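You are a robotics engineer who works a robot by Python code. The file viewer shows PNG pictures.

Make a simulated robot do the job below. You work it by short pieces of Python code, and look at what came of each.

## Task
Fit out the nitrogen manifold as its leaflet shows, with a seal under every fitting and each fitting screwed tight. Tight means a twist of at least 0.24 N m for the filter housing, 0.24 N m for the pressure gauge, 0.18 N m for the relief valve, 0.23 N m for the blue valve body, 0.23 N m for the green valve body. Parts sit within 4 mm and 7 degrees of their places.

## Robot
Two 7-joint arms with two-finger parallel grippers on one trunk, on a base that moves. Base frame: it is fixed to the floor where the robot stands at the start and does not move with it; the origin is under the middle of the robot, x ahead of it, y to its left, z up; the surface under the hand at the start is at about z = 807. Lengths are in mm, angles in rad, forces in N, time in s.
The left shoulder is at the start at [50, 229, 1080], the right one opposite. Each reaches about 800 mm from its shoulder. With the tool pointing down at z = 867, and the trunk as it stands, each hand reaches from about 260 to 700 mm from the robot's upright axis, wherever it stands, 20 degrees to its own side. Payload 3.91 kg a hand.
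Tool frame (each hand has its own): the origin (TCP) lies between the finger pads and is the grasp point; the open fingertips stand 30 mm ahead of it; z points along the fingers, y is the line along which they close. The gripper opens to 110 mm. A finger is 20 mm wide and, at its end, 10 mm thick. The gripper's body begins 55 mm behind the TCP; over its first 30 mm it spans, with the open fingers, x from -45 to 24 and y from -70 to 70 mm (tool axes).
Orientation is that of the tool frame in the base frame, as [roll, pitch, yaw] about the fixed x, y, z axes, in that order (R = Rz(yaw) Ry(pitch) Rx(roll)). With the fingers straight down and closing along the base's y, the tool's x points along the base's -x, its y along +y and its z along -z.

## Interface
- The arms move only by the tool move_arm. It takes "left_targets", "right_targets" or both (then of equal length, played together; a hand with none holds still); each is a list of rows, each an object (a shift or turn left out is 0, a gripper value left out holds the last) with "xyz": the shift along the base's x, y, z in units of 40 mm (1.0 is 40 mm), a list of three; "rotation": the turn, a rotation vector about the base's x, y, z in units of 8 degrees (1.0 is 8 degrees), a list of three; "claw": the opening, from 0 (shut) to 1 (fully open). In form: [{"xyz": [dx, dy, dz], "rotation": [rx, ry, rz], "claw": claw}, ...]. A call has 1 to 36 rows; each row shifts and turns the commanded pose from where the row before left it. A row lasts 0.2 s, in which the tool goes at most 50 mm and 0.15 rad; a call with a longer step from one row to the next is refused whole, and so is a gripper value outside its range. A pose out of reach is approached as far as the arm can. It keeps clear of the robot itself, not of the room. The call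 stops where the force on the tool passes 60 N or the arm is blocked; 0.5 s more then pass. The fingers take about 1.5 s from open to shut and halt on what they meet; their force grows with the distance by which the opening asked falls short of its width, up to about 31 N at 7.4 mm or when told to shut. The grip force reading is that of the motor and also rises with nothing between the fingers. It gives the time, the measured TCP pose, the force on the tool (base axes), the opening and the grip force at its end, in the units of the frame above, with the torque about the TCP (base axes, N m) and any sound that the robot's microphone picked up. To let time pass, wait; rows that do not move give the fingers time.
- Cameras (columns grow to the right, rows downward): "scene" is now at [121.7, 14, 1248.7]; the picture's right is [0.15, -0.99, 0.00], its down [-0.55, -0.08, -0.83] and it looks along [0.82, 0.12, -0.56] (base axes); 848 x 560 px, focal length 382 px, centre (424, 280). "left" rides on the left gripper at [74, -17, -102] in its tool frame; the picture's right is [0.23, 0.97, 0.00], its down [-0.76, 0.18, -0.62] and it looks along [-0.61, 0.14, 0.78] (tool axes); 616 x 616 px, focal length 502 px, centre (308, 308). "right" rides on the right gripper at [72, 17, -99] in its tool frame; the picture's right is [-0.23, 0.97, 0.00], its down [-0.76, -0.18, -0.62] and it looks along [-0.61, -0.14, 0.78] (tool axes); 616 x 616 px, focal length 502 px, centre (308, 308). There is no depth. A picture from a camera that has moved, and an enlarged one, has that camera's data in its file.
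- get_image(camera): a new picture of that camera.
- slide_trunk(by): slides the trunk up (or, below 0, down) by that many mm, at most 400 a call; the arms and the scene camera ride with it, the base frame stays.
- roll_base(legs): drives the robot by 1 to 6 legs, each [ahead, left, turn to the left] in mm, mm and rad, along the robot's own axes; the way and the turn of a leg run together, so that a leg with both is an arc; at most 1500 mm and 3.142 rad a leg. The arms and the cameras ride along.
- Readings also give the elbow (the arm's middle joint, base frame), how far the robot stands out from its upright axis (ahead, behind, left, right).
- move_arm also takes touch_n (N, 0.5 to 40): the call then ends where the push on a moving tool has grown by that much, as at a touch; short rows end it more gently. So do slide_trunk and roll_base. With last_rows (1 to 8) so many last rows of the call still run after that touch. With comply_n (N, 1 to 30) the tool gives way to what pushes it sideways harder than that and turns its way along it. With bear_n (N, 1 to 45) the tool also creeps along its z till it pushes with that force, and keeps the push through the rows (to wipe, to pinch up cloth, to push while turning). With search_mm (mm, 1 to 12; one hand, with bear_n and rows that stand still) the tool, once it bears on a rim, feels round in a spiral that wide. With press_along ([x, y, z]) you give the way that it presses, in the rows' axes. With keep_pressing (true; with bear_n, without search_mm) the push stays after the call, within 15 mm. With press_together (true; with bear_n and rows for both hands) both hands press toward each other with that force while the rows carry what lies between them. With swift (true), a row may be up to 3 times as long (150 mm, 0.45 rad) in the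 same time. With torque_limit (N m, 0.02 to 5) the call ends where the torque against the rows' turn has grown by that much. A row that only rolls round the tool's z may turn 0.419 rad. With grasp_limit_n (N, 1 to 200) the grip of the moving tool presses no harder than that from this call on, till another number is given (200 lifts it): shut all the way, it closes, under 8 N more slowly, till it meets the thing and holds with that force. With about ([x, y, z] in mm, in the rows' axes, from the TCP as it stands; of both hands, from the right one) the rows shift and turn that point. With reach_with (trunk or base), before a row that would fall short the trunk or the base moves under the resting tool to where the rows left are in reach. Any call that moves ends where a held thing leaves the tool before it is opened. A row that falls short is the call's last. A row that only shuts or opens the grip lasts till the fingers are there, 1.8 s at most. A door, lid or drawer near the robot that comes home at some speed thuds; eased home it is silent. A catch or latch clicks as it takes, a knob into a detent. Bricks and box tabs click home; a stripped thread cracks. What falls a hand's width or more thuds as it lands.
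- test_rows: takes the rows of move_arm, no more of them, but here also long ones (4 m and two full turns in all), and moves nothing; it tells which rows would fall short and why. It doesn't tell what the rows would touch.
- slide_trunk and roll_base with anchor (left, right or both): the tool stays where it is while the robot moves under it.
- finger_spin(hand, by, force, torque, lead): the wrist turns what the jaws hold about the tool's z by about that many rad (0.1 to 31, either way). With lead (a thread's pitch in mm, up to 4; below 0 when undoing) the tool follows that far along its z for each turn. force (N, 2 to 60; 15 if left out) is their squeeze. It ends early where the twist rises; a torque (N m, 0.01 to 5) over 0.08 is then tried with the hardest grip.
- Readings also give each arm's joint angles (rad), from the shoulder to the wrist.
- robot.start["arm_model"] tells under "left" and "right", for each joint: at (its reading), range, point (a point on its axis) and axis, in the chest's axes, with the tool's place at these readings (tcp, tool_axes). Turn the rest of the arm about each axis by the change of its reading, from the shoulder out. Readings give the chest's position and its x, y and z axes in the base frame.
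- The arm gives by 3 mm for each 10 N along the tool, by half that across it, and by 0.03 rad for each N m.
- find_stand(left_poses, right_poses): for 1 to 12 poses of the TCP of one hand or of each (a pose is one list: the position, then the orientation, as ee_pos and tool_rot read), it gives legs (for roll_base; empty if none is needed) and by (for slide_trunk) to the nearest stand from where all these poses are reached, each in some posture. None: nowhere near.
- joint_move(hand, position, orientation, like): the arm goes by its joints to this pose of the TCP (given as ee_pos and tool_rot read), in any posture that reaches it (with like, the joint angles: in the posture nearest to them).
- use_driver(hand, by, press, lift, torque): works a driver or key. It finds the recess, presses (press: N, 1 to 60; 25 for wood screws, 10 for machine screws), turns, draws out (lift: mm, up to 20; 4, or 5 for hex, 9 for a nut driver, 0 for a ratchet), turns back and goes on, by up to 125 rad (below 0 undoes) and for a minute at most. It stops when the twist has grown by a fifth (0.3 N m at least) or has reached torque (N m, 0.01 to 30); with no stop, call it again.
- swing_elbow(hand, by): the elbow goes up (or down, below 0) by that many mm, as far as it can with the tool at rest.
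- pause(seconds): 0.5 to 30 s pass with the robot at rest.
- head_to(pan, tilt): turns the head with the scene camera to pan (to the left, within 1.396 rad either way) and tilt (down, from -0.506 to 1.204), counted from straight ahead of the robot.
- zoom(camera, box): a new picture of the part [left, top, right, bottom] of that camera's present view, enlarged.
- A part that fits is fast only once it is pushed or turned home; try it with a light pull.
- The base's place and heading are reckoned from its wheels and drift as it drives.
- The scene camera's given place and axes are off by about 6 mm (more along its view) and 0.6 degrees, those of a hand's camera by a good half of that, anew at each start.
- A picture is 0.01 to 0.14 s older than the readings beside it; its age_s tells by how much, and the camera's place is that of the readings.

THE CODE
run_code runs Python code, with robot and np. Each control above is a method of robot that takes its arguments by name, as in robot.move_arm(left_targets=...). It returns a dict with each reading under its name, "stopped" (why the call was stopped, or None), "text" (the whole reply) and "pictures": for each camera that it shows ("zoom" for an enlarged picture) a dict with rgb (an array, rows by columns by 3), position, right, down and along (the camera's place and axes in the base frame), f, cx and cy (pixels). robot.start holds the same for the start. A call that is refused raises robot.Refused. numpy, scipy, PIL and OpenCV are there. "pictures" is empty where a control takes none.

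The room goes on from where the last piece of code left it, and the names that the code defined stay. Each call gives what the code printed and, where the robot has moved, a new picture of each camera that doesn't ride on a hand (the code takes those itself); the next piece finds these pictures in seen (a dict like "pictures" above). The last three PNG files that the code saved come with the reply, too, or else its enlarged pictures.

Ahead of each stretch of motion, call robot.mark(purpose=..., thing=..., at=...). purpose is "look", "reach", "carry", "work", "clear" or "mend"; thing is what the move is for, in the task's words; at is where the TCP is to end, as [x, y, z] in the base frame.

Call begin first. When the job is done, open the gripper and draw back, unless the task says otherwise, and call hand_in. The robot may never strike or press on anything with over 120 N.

Request:
begin()

```text
The code runs in /workdir/runs/start0.
t: 0.0
left_ee_pos: [392.6, 322.5, 1150.7]
left_tool_rot: [-3.141, 0.001, 3.14]
left_wrist_force: [0.5, 0.4, 0.8]
left_torque: [0.0, 0.02, 0.0]
left_opening: 109.9
left_gripper_force: 0.0
left_joint angles: [-0.264, 2.334, 0.607, 1.66, 2.327, -1.696, 0.478]
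left_elbow: [122.8, 445.3, 1288.5]
right_ee_pos: [416.0, 5.7, 1175.8]
right_tool_rot: [-3.141, 0.0, 3.14]
right_wrist_force: [0.8, 0.2, -0.1]
right_torque: [0.0, 0.03, 0.04]
right_opening: 109.7
right_gripper_force: 0.1
right_joint angles: [2.059, 0.113, -1.3, 1.236, -1.178, 2.011, -1.864]
right_elbow: [323.7, -246.7, 1232.6]
trunk travel left (down, up): [-300.0, 203.0]
robot x, y, heading: [0.8, -2.6, -0.002]
stands out: [461.0, 295.0, 519.0, 313.0]
chest position: [-0.3, 0.0, 1081.0]
chest axes: [[1.0, 0.0, 0.0], [0.0, 1.0, 0.0], [0.0, 0.0, 1.0]]
head pan, tilt: [0.15, 0.59]
at 0 s; pictures: scene
```

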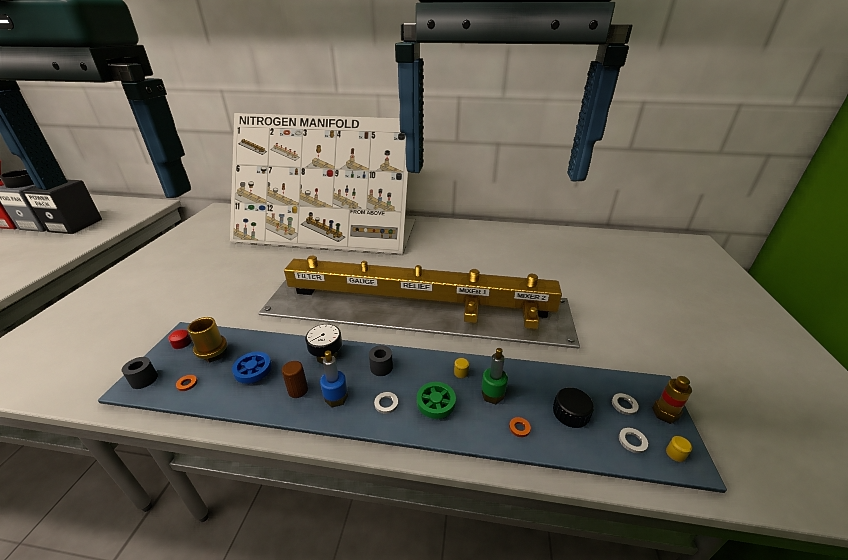

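```python
from PIL import Image
import json
print({k:(type(v)) for k,v in robot.start.items()})
def save(p,name):
    Image.fromarray(p['rgb']).save(name)
r=robot.zoom(camera='scene',box=[225,105,415,260])
print(r['text'])
p=r['pictures']['zoom']; print(p['rgb'].shape,{k:v for k,v in p.items() if k!='rgb'})
save(p,'leaf.png')
```

```text
{'stopped': <class 'NoneType'>, 'text': <class 'str'>, 't': <class 'float'>, 'left_ee_pos': <class 'list'>, 'left_tool_rot': <class 'list'>, 'left_wrist_force': <class 'list'>, 'left_torque': <class 'list'>, 'left_opening': <class 'float'>, 'left_gripper_force': <class 'float'>, 'left_joint angles': <class 'list'>, 'left_elbow': <class 'list'>, 'right_ee_pos': <class 'list'>, 'right_tool_rot': <class 'list'>, 'right_wrist_force': <class 'list'>, 'right_torque': <class 'list'>, 'right_opening': <class 'float'>, 'right_gripper_force': <class 'float'>, 'right_joint angles': <class 'list'>, 'right_elbow': <class 'list'>, 'trunk travel left (down, up)': <class 'list'>, 'robot x, y, heading': <class 'list'>, 'stands out': <class 'list'>, 'chest position': <class 'list'>, 'chest axes': <class 'list'>, 'head pan, tilt': <class 'list'>, 'pictures': <class 'dict'>, 'arm_model': <class 'dict'>}
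3.61 times; it has an f, cx and cy of its own
(560, 848, 3) {'position': array([ 121.7,   14. , 1248.7]), 'right': array([ 0.1498, -0.9887,  0.    ]), 'down': array([-0.5507, -0.0834, -0.8305]), 'along': array([ 0.8211,  0.1244, -0.557 ]), 'f': 1382.1, 'cx': 799.7, 'cy': 632.3, 'age_s': 0.032}
at 0 s; pictures: leaf.png
```

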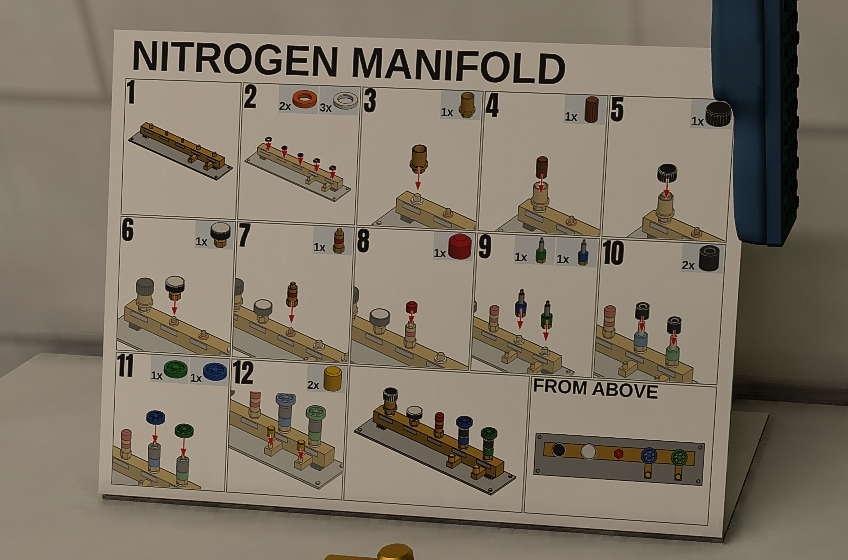

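```python
def zoom(cam,box,name,up=1):
    r=robot.zoom(camera=cam,box=box)
    p=r['pictures']['zoom']
    im=Image.fromarray(p['rgb'])
    if up!=1: im=im.resize((int(im.width*up),int(im.height*up)),Image.LANCZOS)
    im.save(name)
    return p
zoom('scene',[230,122,340,194],'l1.png',1.6)
zoom('scene',[300,122,410,194],'l2.png',1.6)
zoom('scene',[228,182,338,254],'l3.png',1.6)
```

```text
at 0 s; pictures: l1.png, l2.png, l3.png
```

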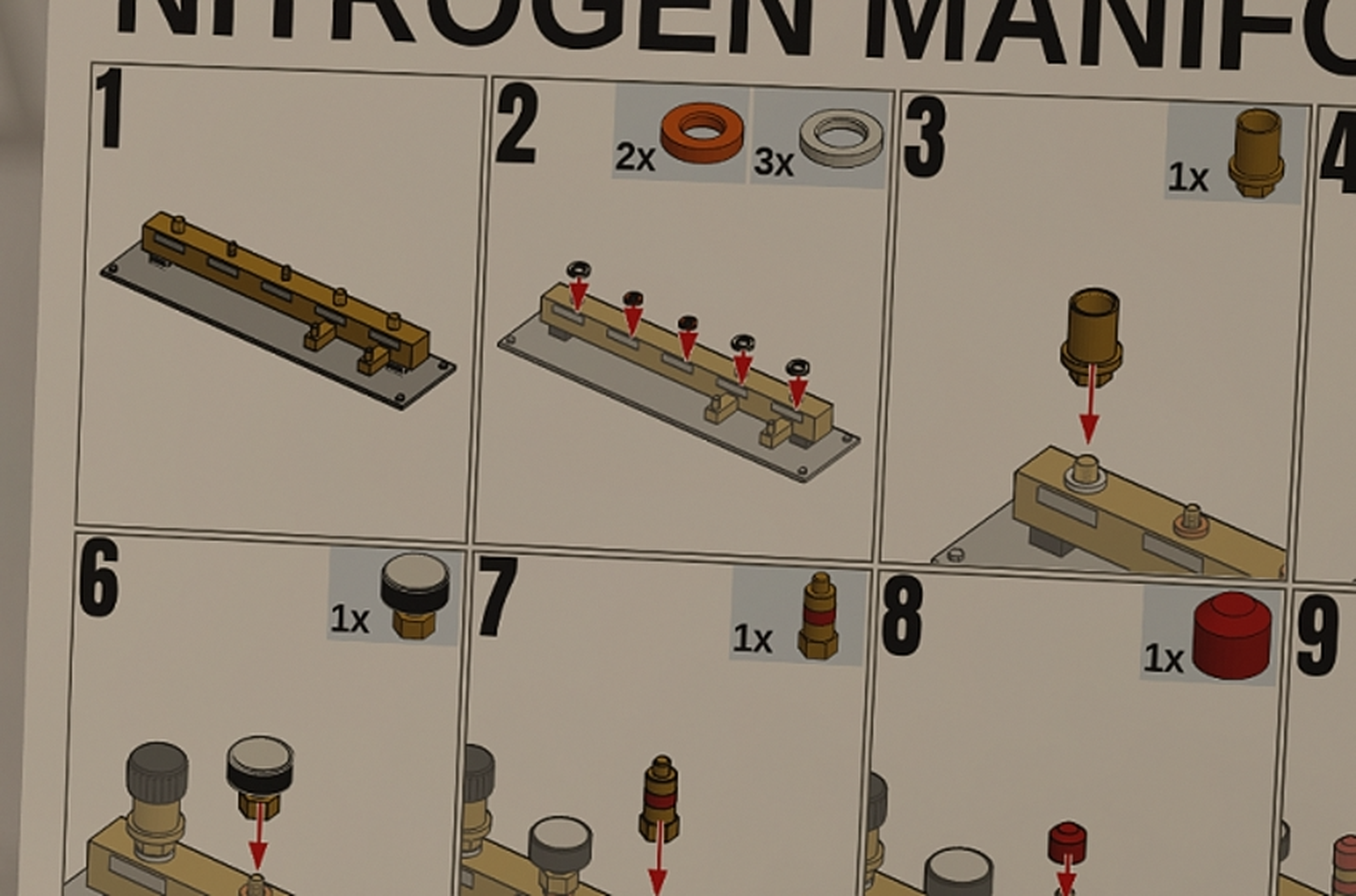

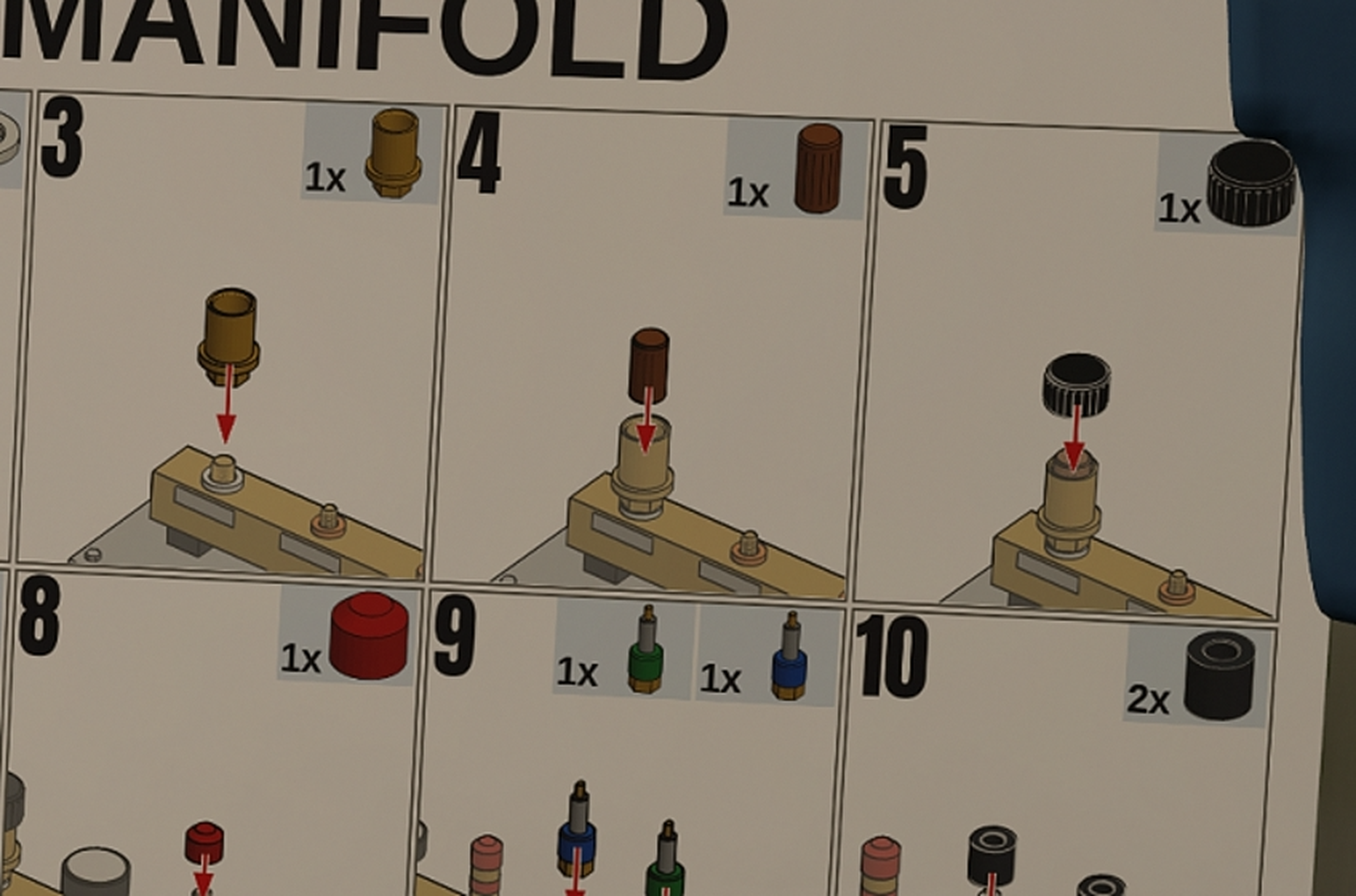

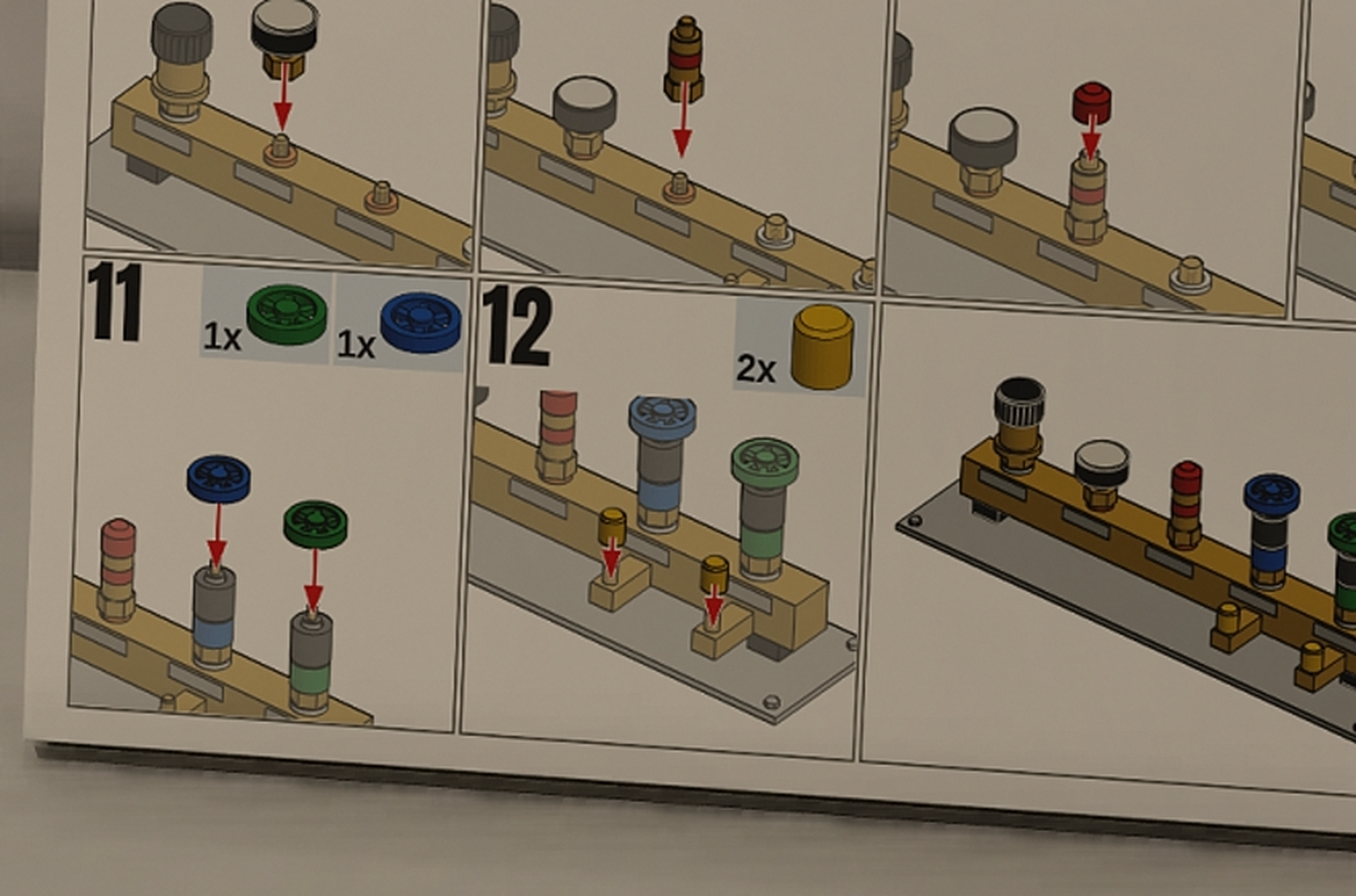

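```python
zoom('scene',[300,182,410,254],'l4.png',1.6)
zoom('scene',[255,230,425,342],'m1.png',1.6)
zoom('scene',[420,240,590,352],'m2.png',1.6)
```

```text
at 0 s; pictures: l4.png, m1.png, m2.png
```

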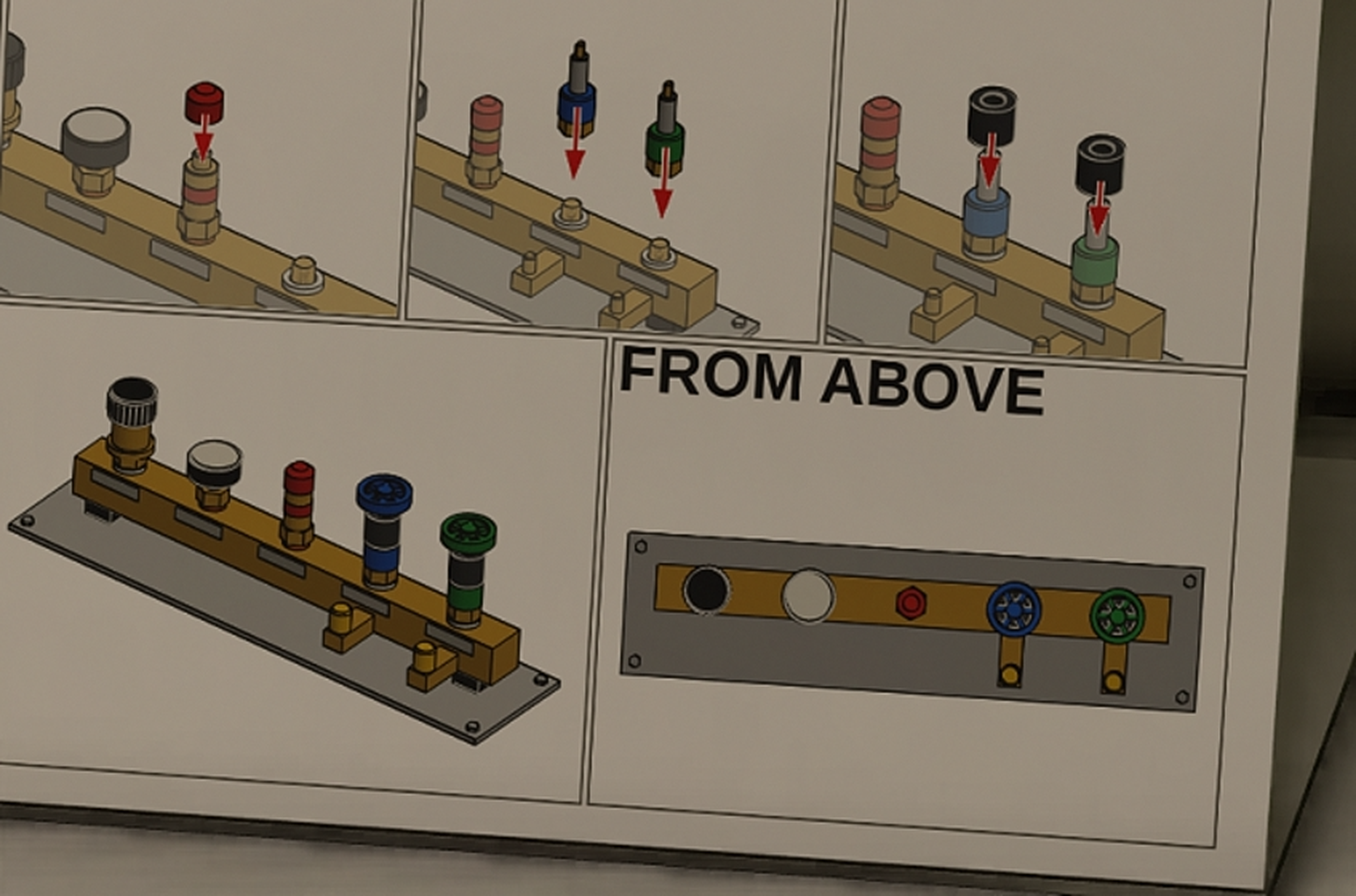

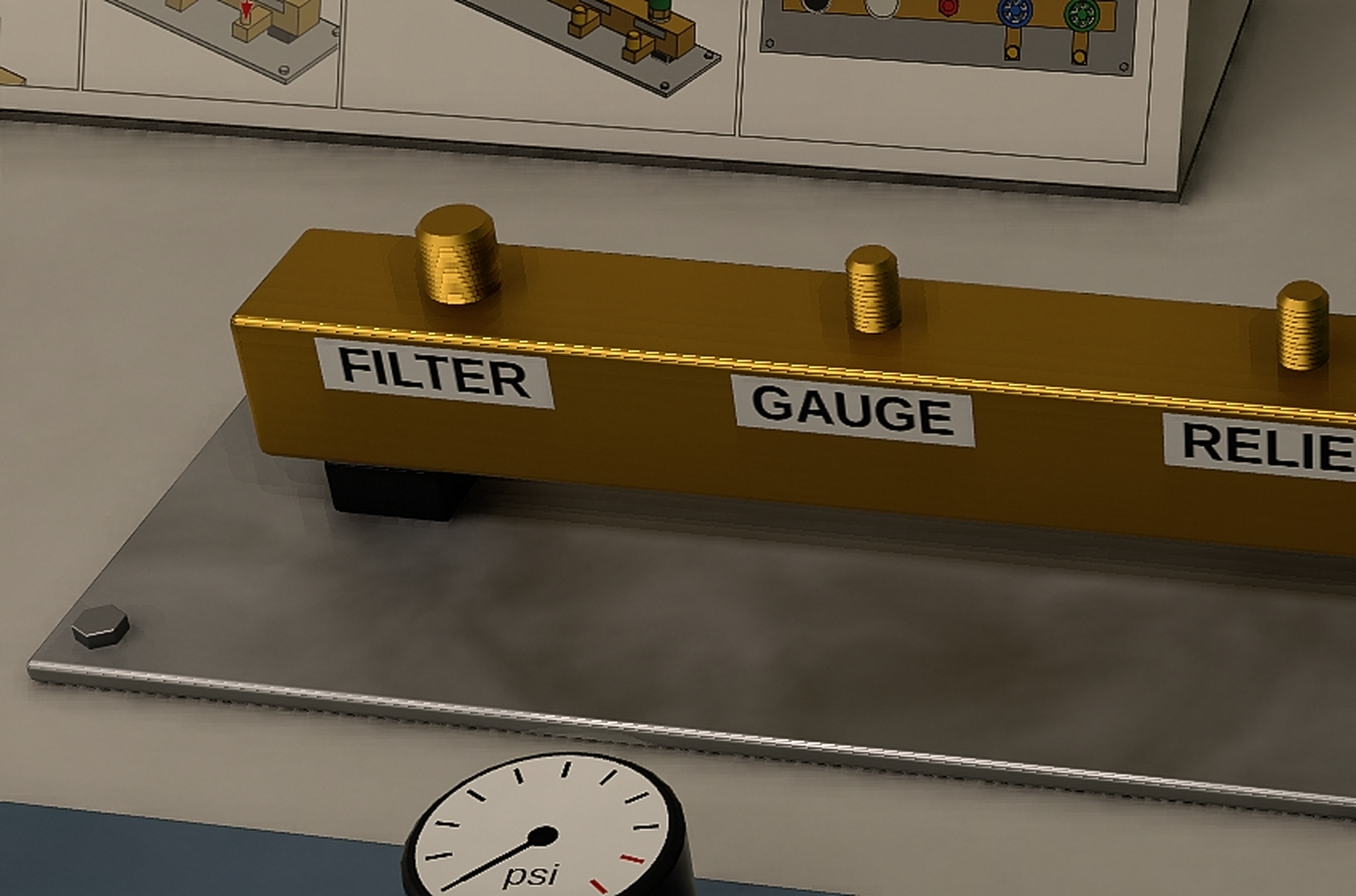

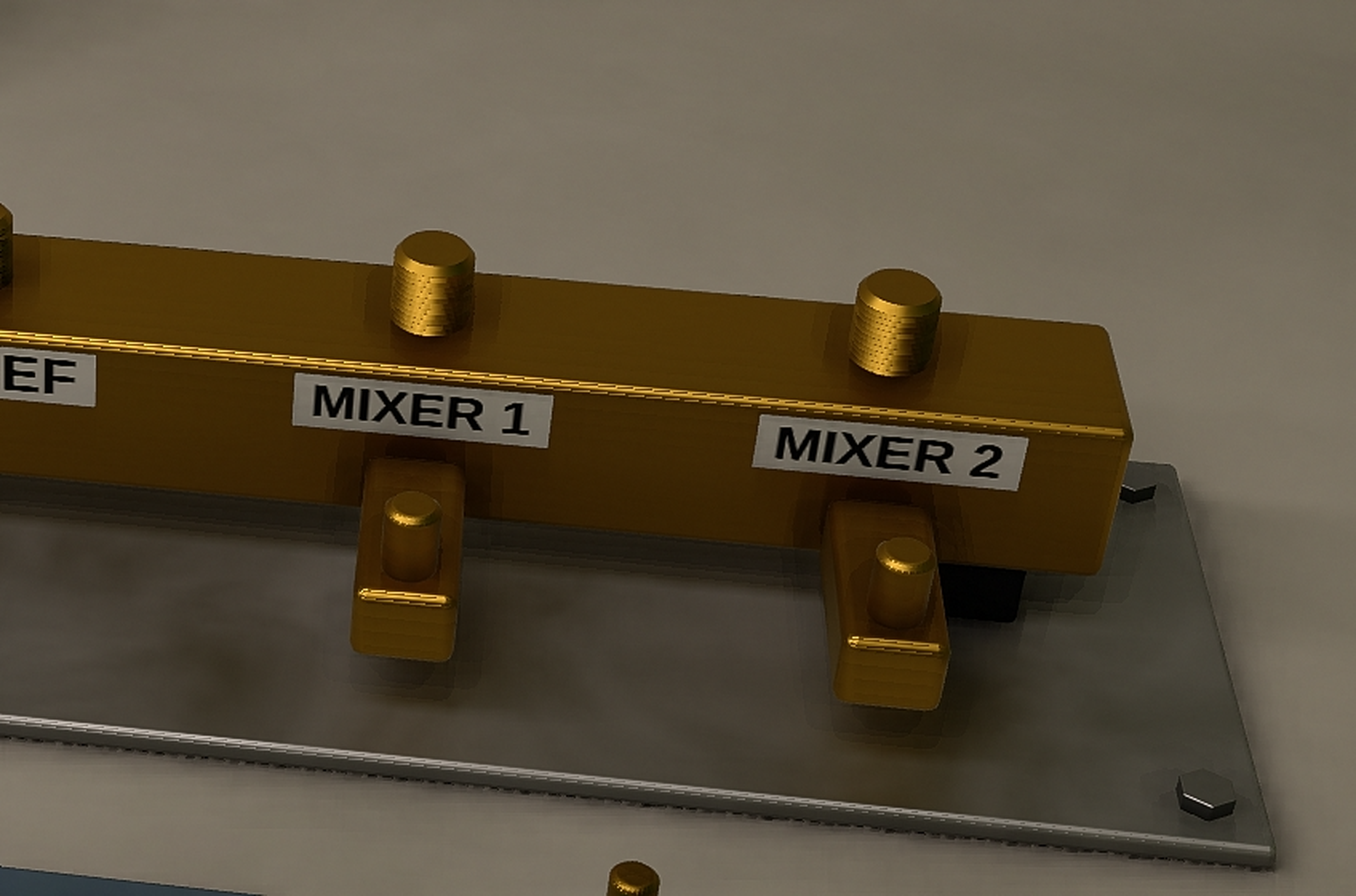

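```python
zoom('scene',[100,295,300,427],'p1.png',1.6)
zoom('scene',[275,310,475,442],'p2.png',1.6)
zoom('scene',[470,330,720,495],'p3.png',1.6)
```

```text
at 0 s; pictures: p1.png, p2.png, p3.png
```

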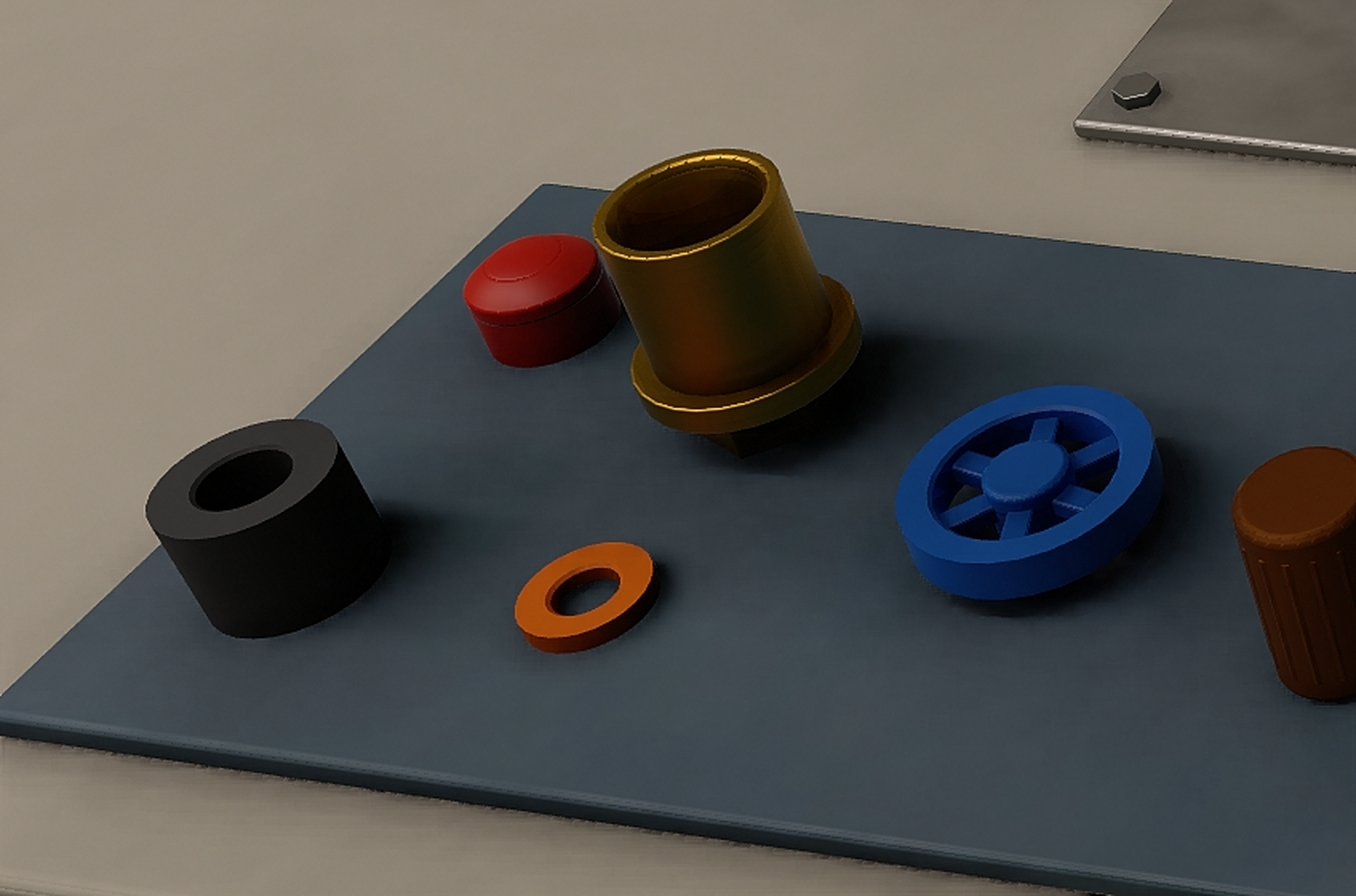

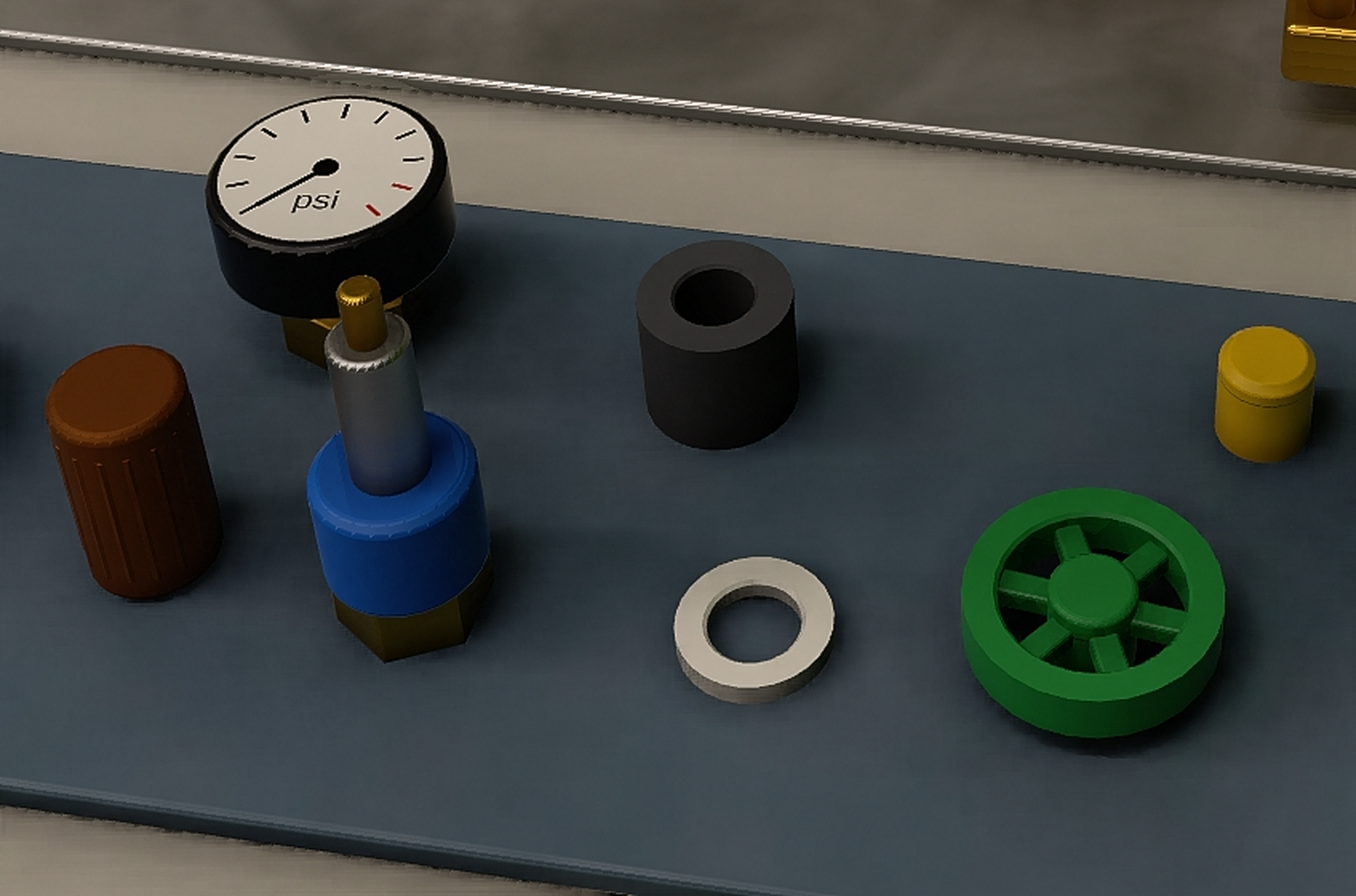

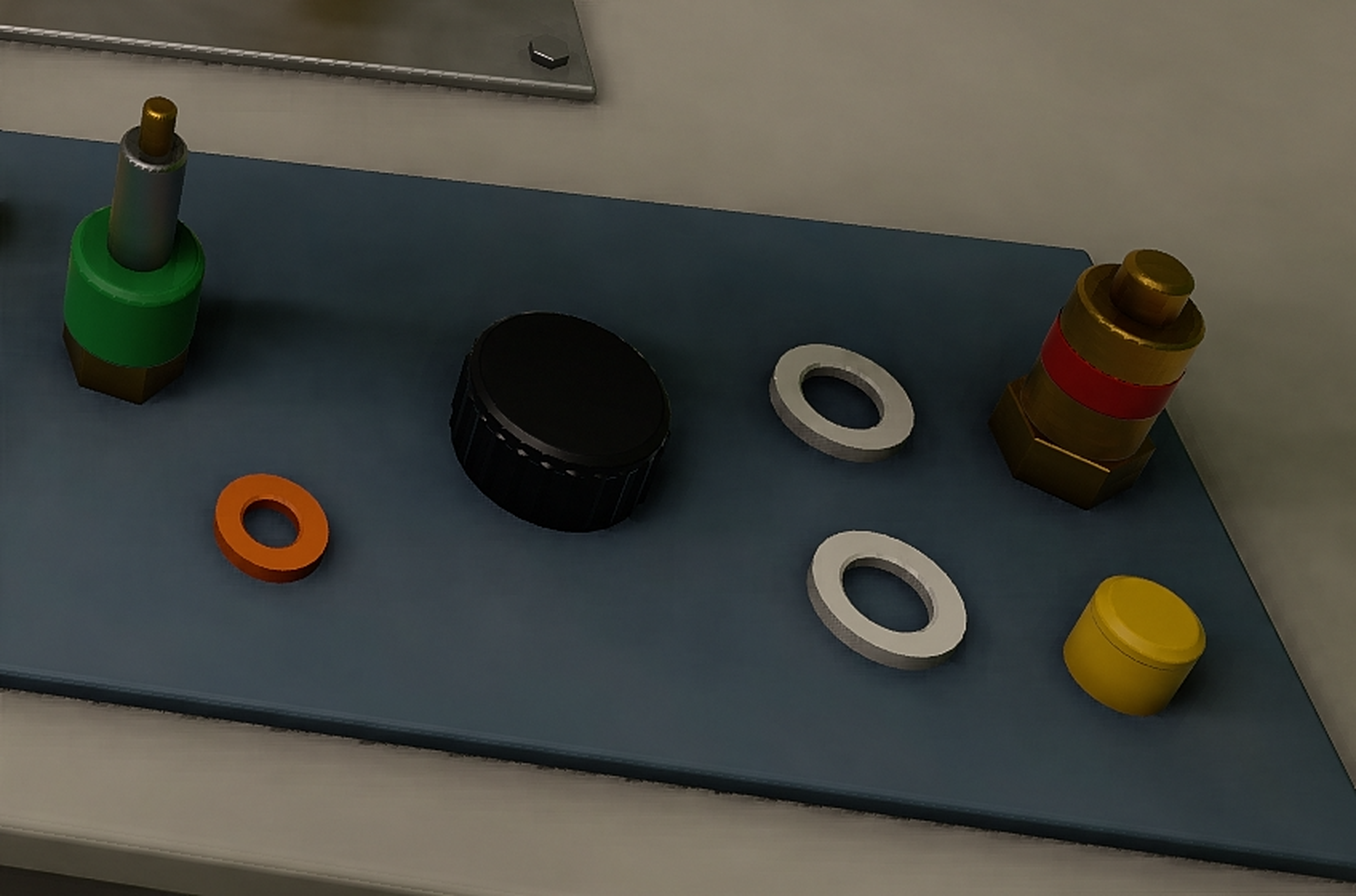

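```python
P0={}
for c in ['left','right','scene']:
    r=robot.get_image(camera=c); P0[c]=r['pictures'][c]
    print(c,{k:v for k,v in P0[c].items() if k!='rgb'})
for c in ['left','right']:
    Image.fromarray(P0[c]['rgb']).resize((1232,1232),Image.LANCZOS).save(c+'0.png')
print(robot.start['arm_model'])
```

```text
left {'position': array([ 318.5,  306. , 1253.7]), 'right': array([-2.265e-01,  9.740e-01,  6.000e-04]), 'down': array([0.7623, 0.1768, 0.6226]), 'along': array([ 0.6064,  0.1415, -0.7825]), 'f': 501.8, 'cx': 308.0, 'cy': 308.0, 'age_s': 0.035}
right {'position': array([ 344.9,   24.2, 1273.4]), 'right': array([2.269e-01, 9.739e-01, 4.000e-04]), 'down': array([ 0.7619, -0.1777,  0.6228]), 'along': array([ 0.6066, -0.1411, -0.7824]), 'f': 501.8, 'cx': 308.0, 'cy': 308.0, 'age_s': 0.02}
scene {'position': array([ 121.7,   14. , 1248.7]), 'right': array([ 0.1498, -0.9887,  0.    ]), 'down': array([-0.5507, -0.0834, -0.8305]), 'along': array([ 0.8211,  0.1244, -0.557 ]), 'f': 382.5, 'cx': 424.0, 'cy': 280.0, 'age_s': 0.032}
{'left': {'at': [-0.26372, 2.33281, 0.6079, 1.65894, 2.32617, -1.69663, 0.47822], 'range': [[-1.15192, 2.96706], [-0.40143, 2.56563], [-2.56563, 2.56563], [0.03491, 2.51327], [-2.86234, 2.86234], [-2.00713, 2.00713], [-3.00197, 3.00197]], 'point': [[50.0, 164.6, 0.0], [50.0, 229.0, 0.0], [66.7, 296.3, 62.0], [123.8, 445.4, 210.3], [213.5, 415.3, 236.0], [393.2, 322.1, 261.6], [393.2, 322.1, 206.6]], 'axis': [[0.0, -1.0, 0.0], [0.9654, 0.0, -0.2607], [-0.18, -0.7234, -0.6665], [0.3966, 0.5667, -0.7222], [-0.8808, 0.4565, -0.1255], [-0.4601, -0.8879, -0.0001], [0.0, -0.0001, 1.0]], 'slides': [False, False, False, False, False, False, False], 'tcp': [393.2, 322.2, 71.6], 'tool_axes': [[-1.0, -0.0001, 0.0], [-0.0001, 1.0, 0.0001], [0.0, 0.0001, -1.0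]]}, 'right': {'at': [2.05949, 0.11414, -1.29975, 1.23587, -1.1788, 2.00992, -1.86349], 'range': [[-1.15192, 2.96706], [-0.40143, 2.56563], [-2.56563, 2.56563], [0.03491, 2.51327], [-2.86234, 2.86234], [-2.00713, 2.00713], [-3.00197, 3.00197]], 'point': [[50.0, -164.6, 0.0], [50.0, -229.0, 0.0], [131.6, -239.6, 43.4], [321.4, -245.2, 150.3], [363.2, -170.4, 198.1], [416.5, 6.4, 284.8], [416.5, 6.4, 229.8]], 'axis': [[0.0, -1.0, 0.0], [0.4694, 0.0, -0.883], [0.8772, -0.1139, 0.4664], [-0.4792, -0.266, 0.8364], [0.2611, 0.8666, 0.4253], [-0.9575, 0.2885, 0.0], [0.0, 0.0001, -1.0]], 'slides': [False, False, False, False, False, False, False], 'tcp': [416.5, 6.4, 94.8], 'tool_axes': [[-1.0, 0.0, 0.0], [0.0, 1.0, 0.0001], [0.0, 0.0001, -1.0]]}}
at 0 s; pictures: left0.png, right0.png
```

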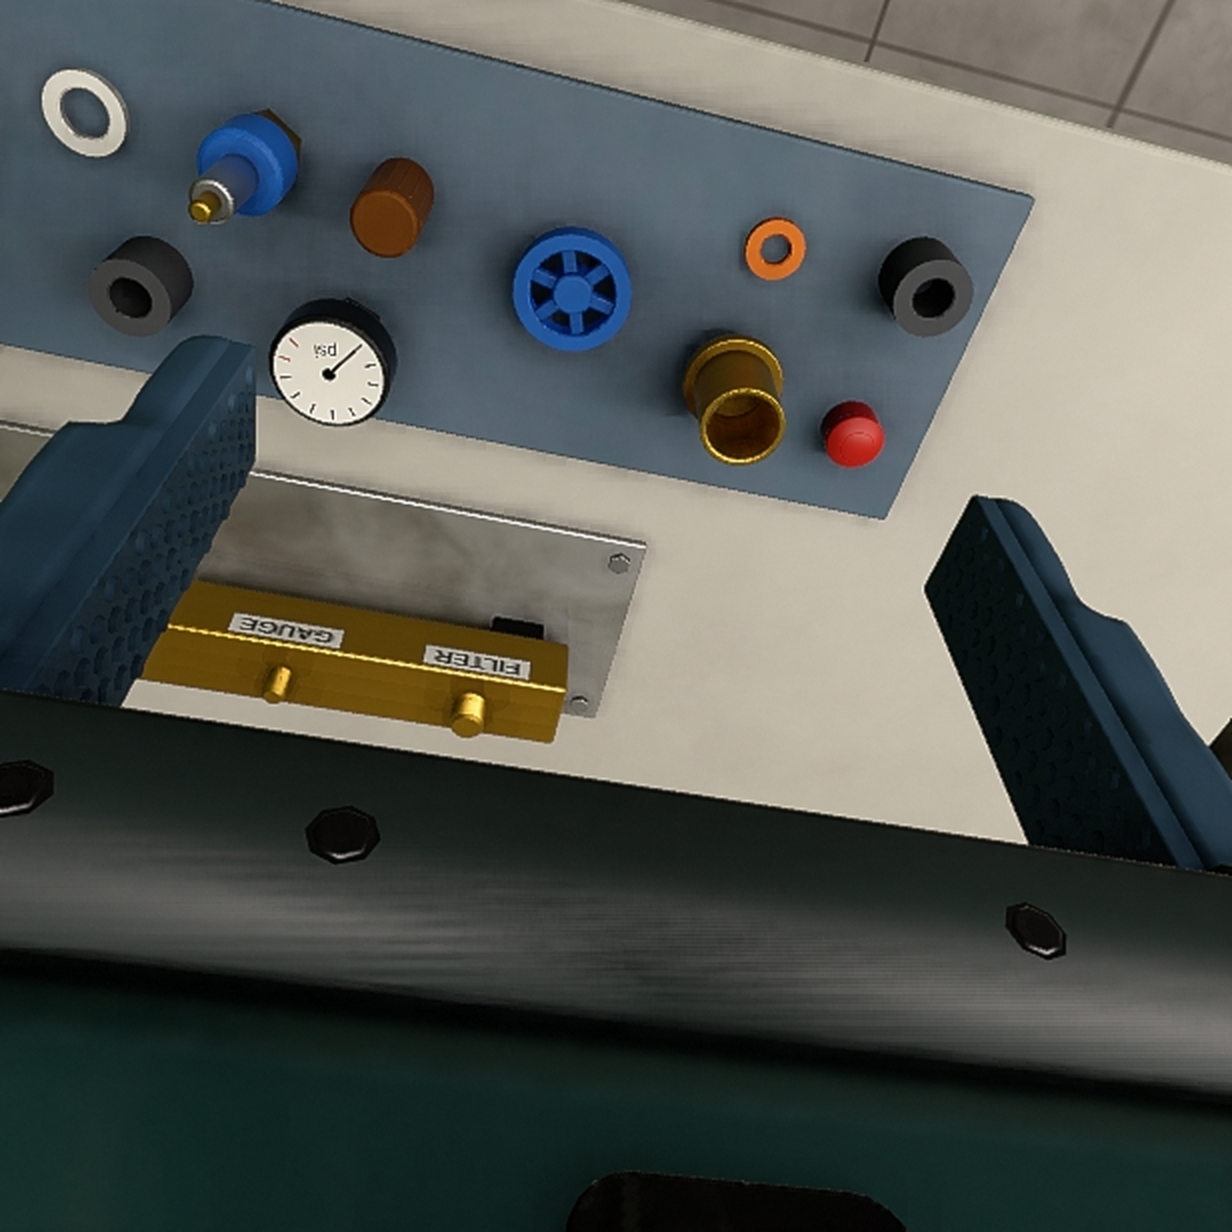

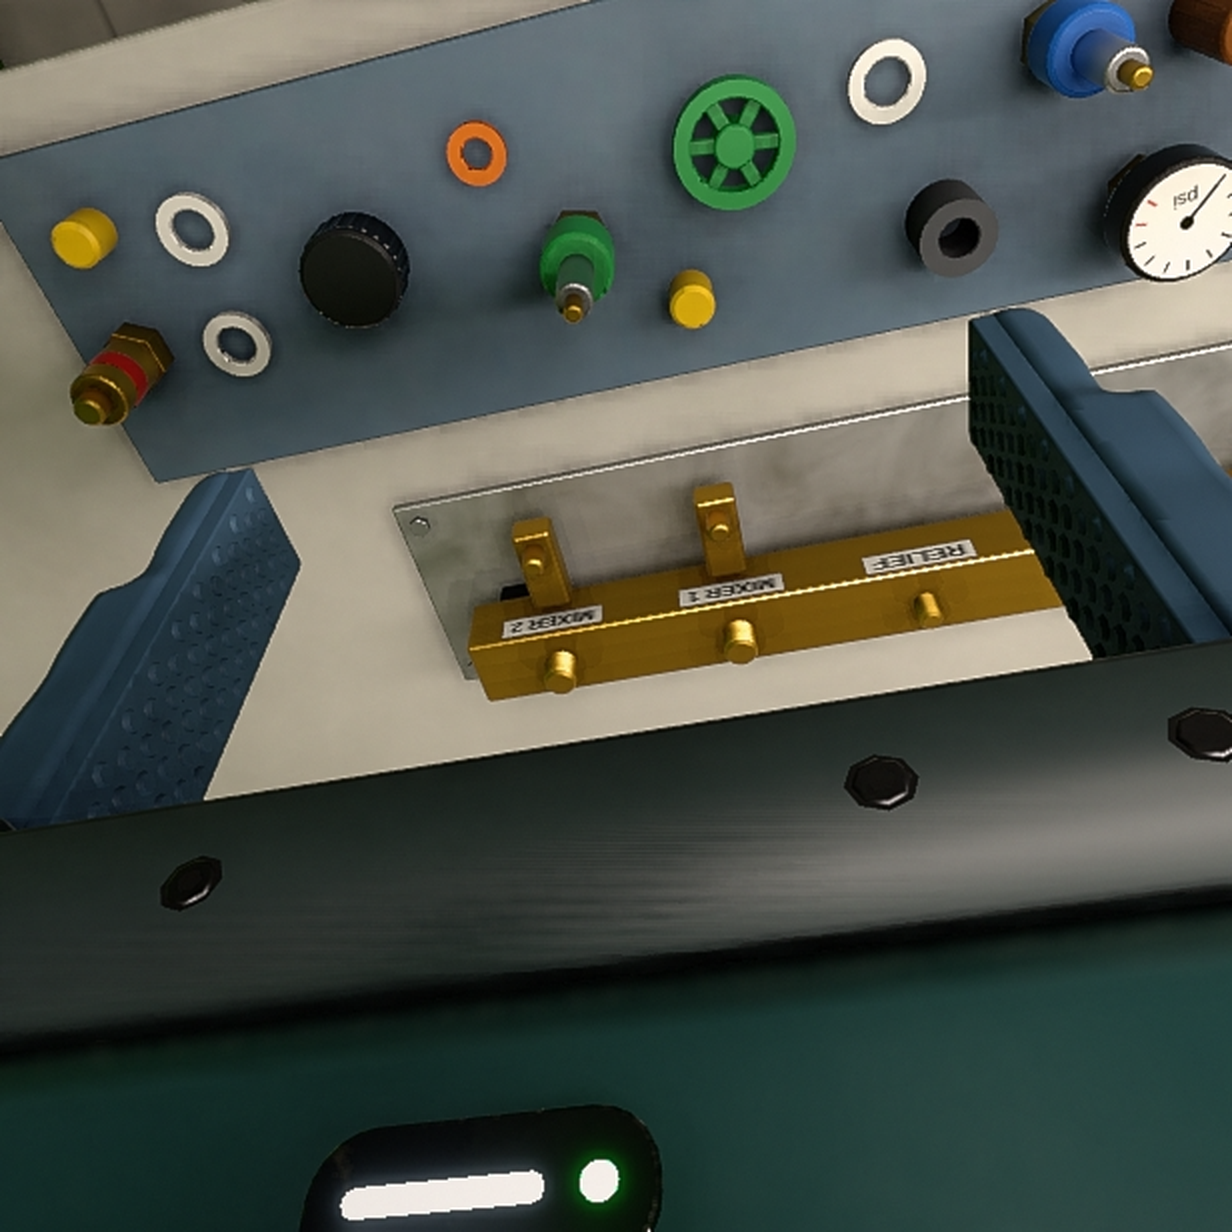

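```python
import cv2
from scipy.spatial.transform import Rotation as Rot
from scipy.optimize import least_squares
np.set_printoptions(precision=2,suppress=True,linewidth=160)
PIC={}
def keep(p,name,up=1,savef=True):
    q=dict(p); 
    if up!=1:
        im=Image.fromarray(p['rgb']); W,H=int(im.width*up),int(im.height*up)
        s=W/im.width
        q['rgb']=np.array(im.resize((W,H),Image.LANCZOS)); q['f']=p['f']*s; q['cx']=p['cx']*s; q['cy']=p['cy']*H/im.height
    PIC[name]=q
    if savef: Image.fromarray(q['rgb']).save(name+'.png')
    return q
def zoom(cam,box,name,up=1,savef=True):
    return keep(robot.zoom(camera=cam,box=[float(b) for b in box])['pictures']['zoom'],name,up,savef)
def ray(p,u,v):
    d=p['along']+p['right']*(u-p['cx'])/p['f']+p['down']*(v-p['cy'])/p['f']
    return np.array(p['position'],float),d/np.linalg.norm(d)
def onz(p,u,v,z):
    o,d=ray(p,u,v); return o+d*(z-o[2])/d[2]
def proj(p,X):
    X=np.asarray(X,float)-p['position']
    z=X@p['along']
    return np.stack([p['cx']+p['f']*(X@p['right'])/z,p['cy']+p['f']*(X@p['down'])/z],-1)
def tri(obs):
    A=np.zeros((3,3));b=np.zeros(3);R=[]
    for n,u,v in obs:
        o,d=ray(PIC[n] if isinstance(n,str) else n,u,v);M=np.eye(3)-np.outer(d,d);A+=M;b+=M@o;R.append((o,M))
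    X=np.linalg.solve(A,b)
    return X,np.array([np.linalg.norm(M@(X-o)) for o,M in R])
keep(P0['left'],'L0',2,False);keep(P0['right'],'R0',2,False);keep(P0['scene'],'S0',1,False)
zoom('scene',[255,230,425,342],'m1',1.6,False)
zoom('scene',[420,240,590,352],'m2',1.6,False)
zoom('scene',[100,295,300,427],'p1',1.6,False)
zoom('scene',[275,310,475,442],'p2',1.6,False)
zoom('scene',[470,330,720,495],'p3',1.6,False)
OBS={
'stud1':[('m1',455,221),('L0',467,722)],
'stud2':[('m1',872,256),('L0',274,693)],
'stud3':[('m1',1303,292),('R0',931,615)],
'stud4':[('m2',434,247),('R0',741,650)],
'stud5':[('m2',899,286),('R0',561,680)],
'pin1':[('m2',412,504),('R0',719,532)],
'pin2':[('m2',906,553),('R0',533,568)],
'sleeveL':[('p1',241,479),('L0',933,297)],
'redcap':[('p1',525,259),('L0',855,440)],
'housing':[('p1',686,205),('L0',742,426)],
'orangeL':[('p1',585,590),('L0',776,250)],
'wheelB':[('p1',1026,470),('L0',572,294)],
'element':[('p2',117,390),('L0',385,222)],
'gauge':[('p2',325,166),('L0',329,374),('R0',1187,222)],
'valveB':[('p2',358,288),('L0',201,211),('R0',1139,77)],
'sleeveM':[('p2',714,295),('L0',130,295),('R0',959,237)],
'whiteM':[('p2',754,622),('L0',84,113),('R0',887,82)],
'wheelG':[('p2',1092,588),('R0',735,146)],
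'yellowM':[('p2',1266,358),('R0',692,307)],
'valveG':[('p3',160,106),('R0',573,314)],
'orangeR':[('p3',272,522),('R0',476,154)],
'cap':[('p3',571,386),('R0',351,277)],
'whiteRF':[('p3',843,396),('R0',236,345)],
'whiteRN':[('p3',889,594),('R0',191,230)],
'relief':[('p3',1160,272),('R0',87,410)],
'yellowR':[('p3',1152,614),('R0',78,243)],
'matNL':[('S0',99,401),('L0',1033,198)],
'matFL':[('p1',543,184),('L0',884,519)],
'matFR':[('p3',1085,250),('R0',158,482)],
'boltL':[('m1',100,621),('L0',619,564)],
'boltR':[('m2',1206,787),('R0',419,524)],
}
for k,o in OBS.items():
    X,e=tri(o); print(k,X,e)
```

```text
stud1 [692.57 312.25 886.39] [3.86 3.86]
stud2 [698.62 214.3  882.06] [3.81 3.81]
stud3 [658.78 102.76 910.56] [2.17 2.17]
stud4 [660.28  11.72 910.02] [0.15 0.15]
stud5 [661.71 -79.92 908.01] [2.77 2.77]
pin1 [611.94  11.76 879.78] [0.04 0.04]
pin2 [615.44 -82.79 875.49] [2.49 2.49]
sleeveL [436.82 468.67 850.93] [2.24 2.24]
redcap [509.52 462.52 846.55] [0.26 0.26]
housing [497.71 401.6  880.82] [0.43 0.43]
orangeL [442.1  406.32 821.7 ] [1.73 1.73]
wheelB [477.39 324.25 832.86] [0.43 0.43]
element [457.29 247.12 858.46] [0.6 0.6]
gauge [526.31 227.19 855.16] [4.68 2.08 6.19]
valveB [455.41 187.65 892.64] [4.63 2.13 5.95]
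sleeveM [518.76 139.3  836.46] [3.56 2.33 4.88]
whiteM [456.79 116.93 810.02] [2.04 1.8  3.63]
wheelG [457.95  48.2  834.5 ] [0.46 0.46]
yellowM [517.17  18.75 842.22] [0.15 0.15]
valveG [483.94 -26.08 906.85] [1.37 1.37]
orangeR [440.39 -60.78 818.47] [1.91 1.91]
cap [ 470.88 -127.03  841.98] [4.03 4.03]
whiteRF [ 495.01 -200.26  821.55] [4.46 4.46]
whiteRN [ 442.09 -197.15  817.53] [4.49 4.49]
relief [ 487.72 -248.35  882.04] [5.74 5.74]
yellowR [ 432.47 -241.83  834.17] [6.39 6.39]
matNL [397.61 505.83 817.21] [3.07 3.07]
matFL [558.83 502.8  823.4 ] [0.93 0.93]
matFR [ 556.71 -277.94  818.63] [5.9 5.9]
boltL [621.18 377.65 819.58] [0.94 0.94]
boltR [ 604.23 -145.77  832.13] [3.64 3.64]
at 0 s; pictures: 017_zoom.png, 018_zoom.png, 019_zoom.png
```

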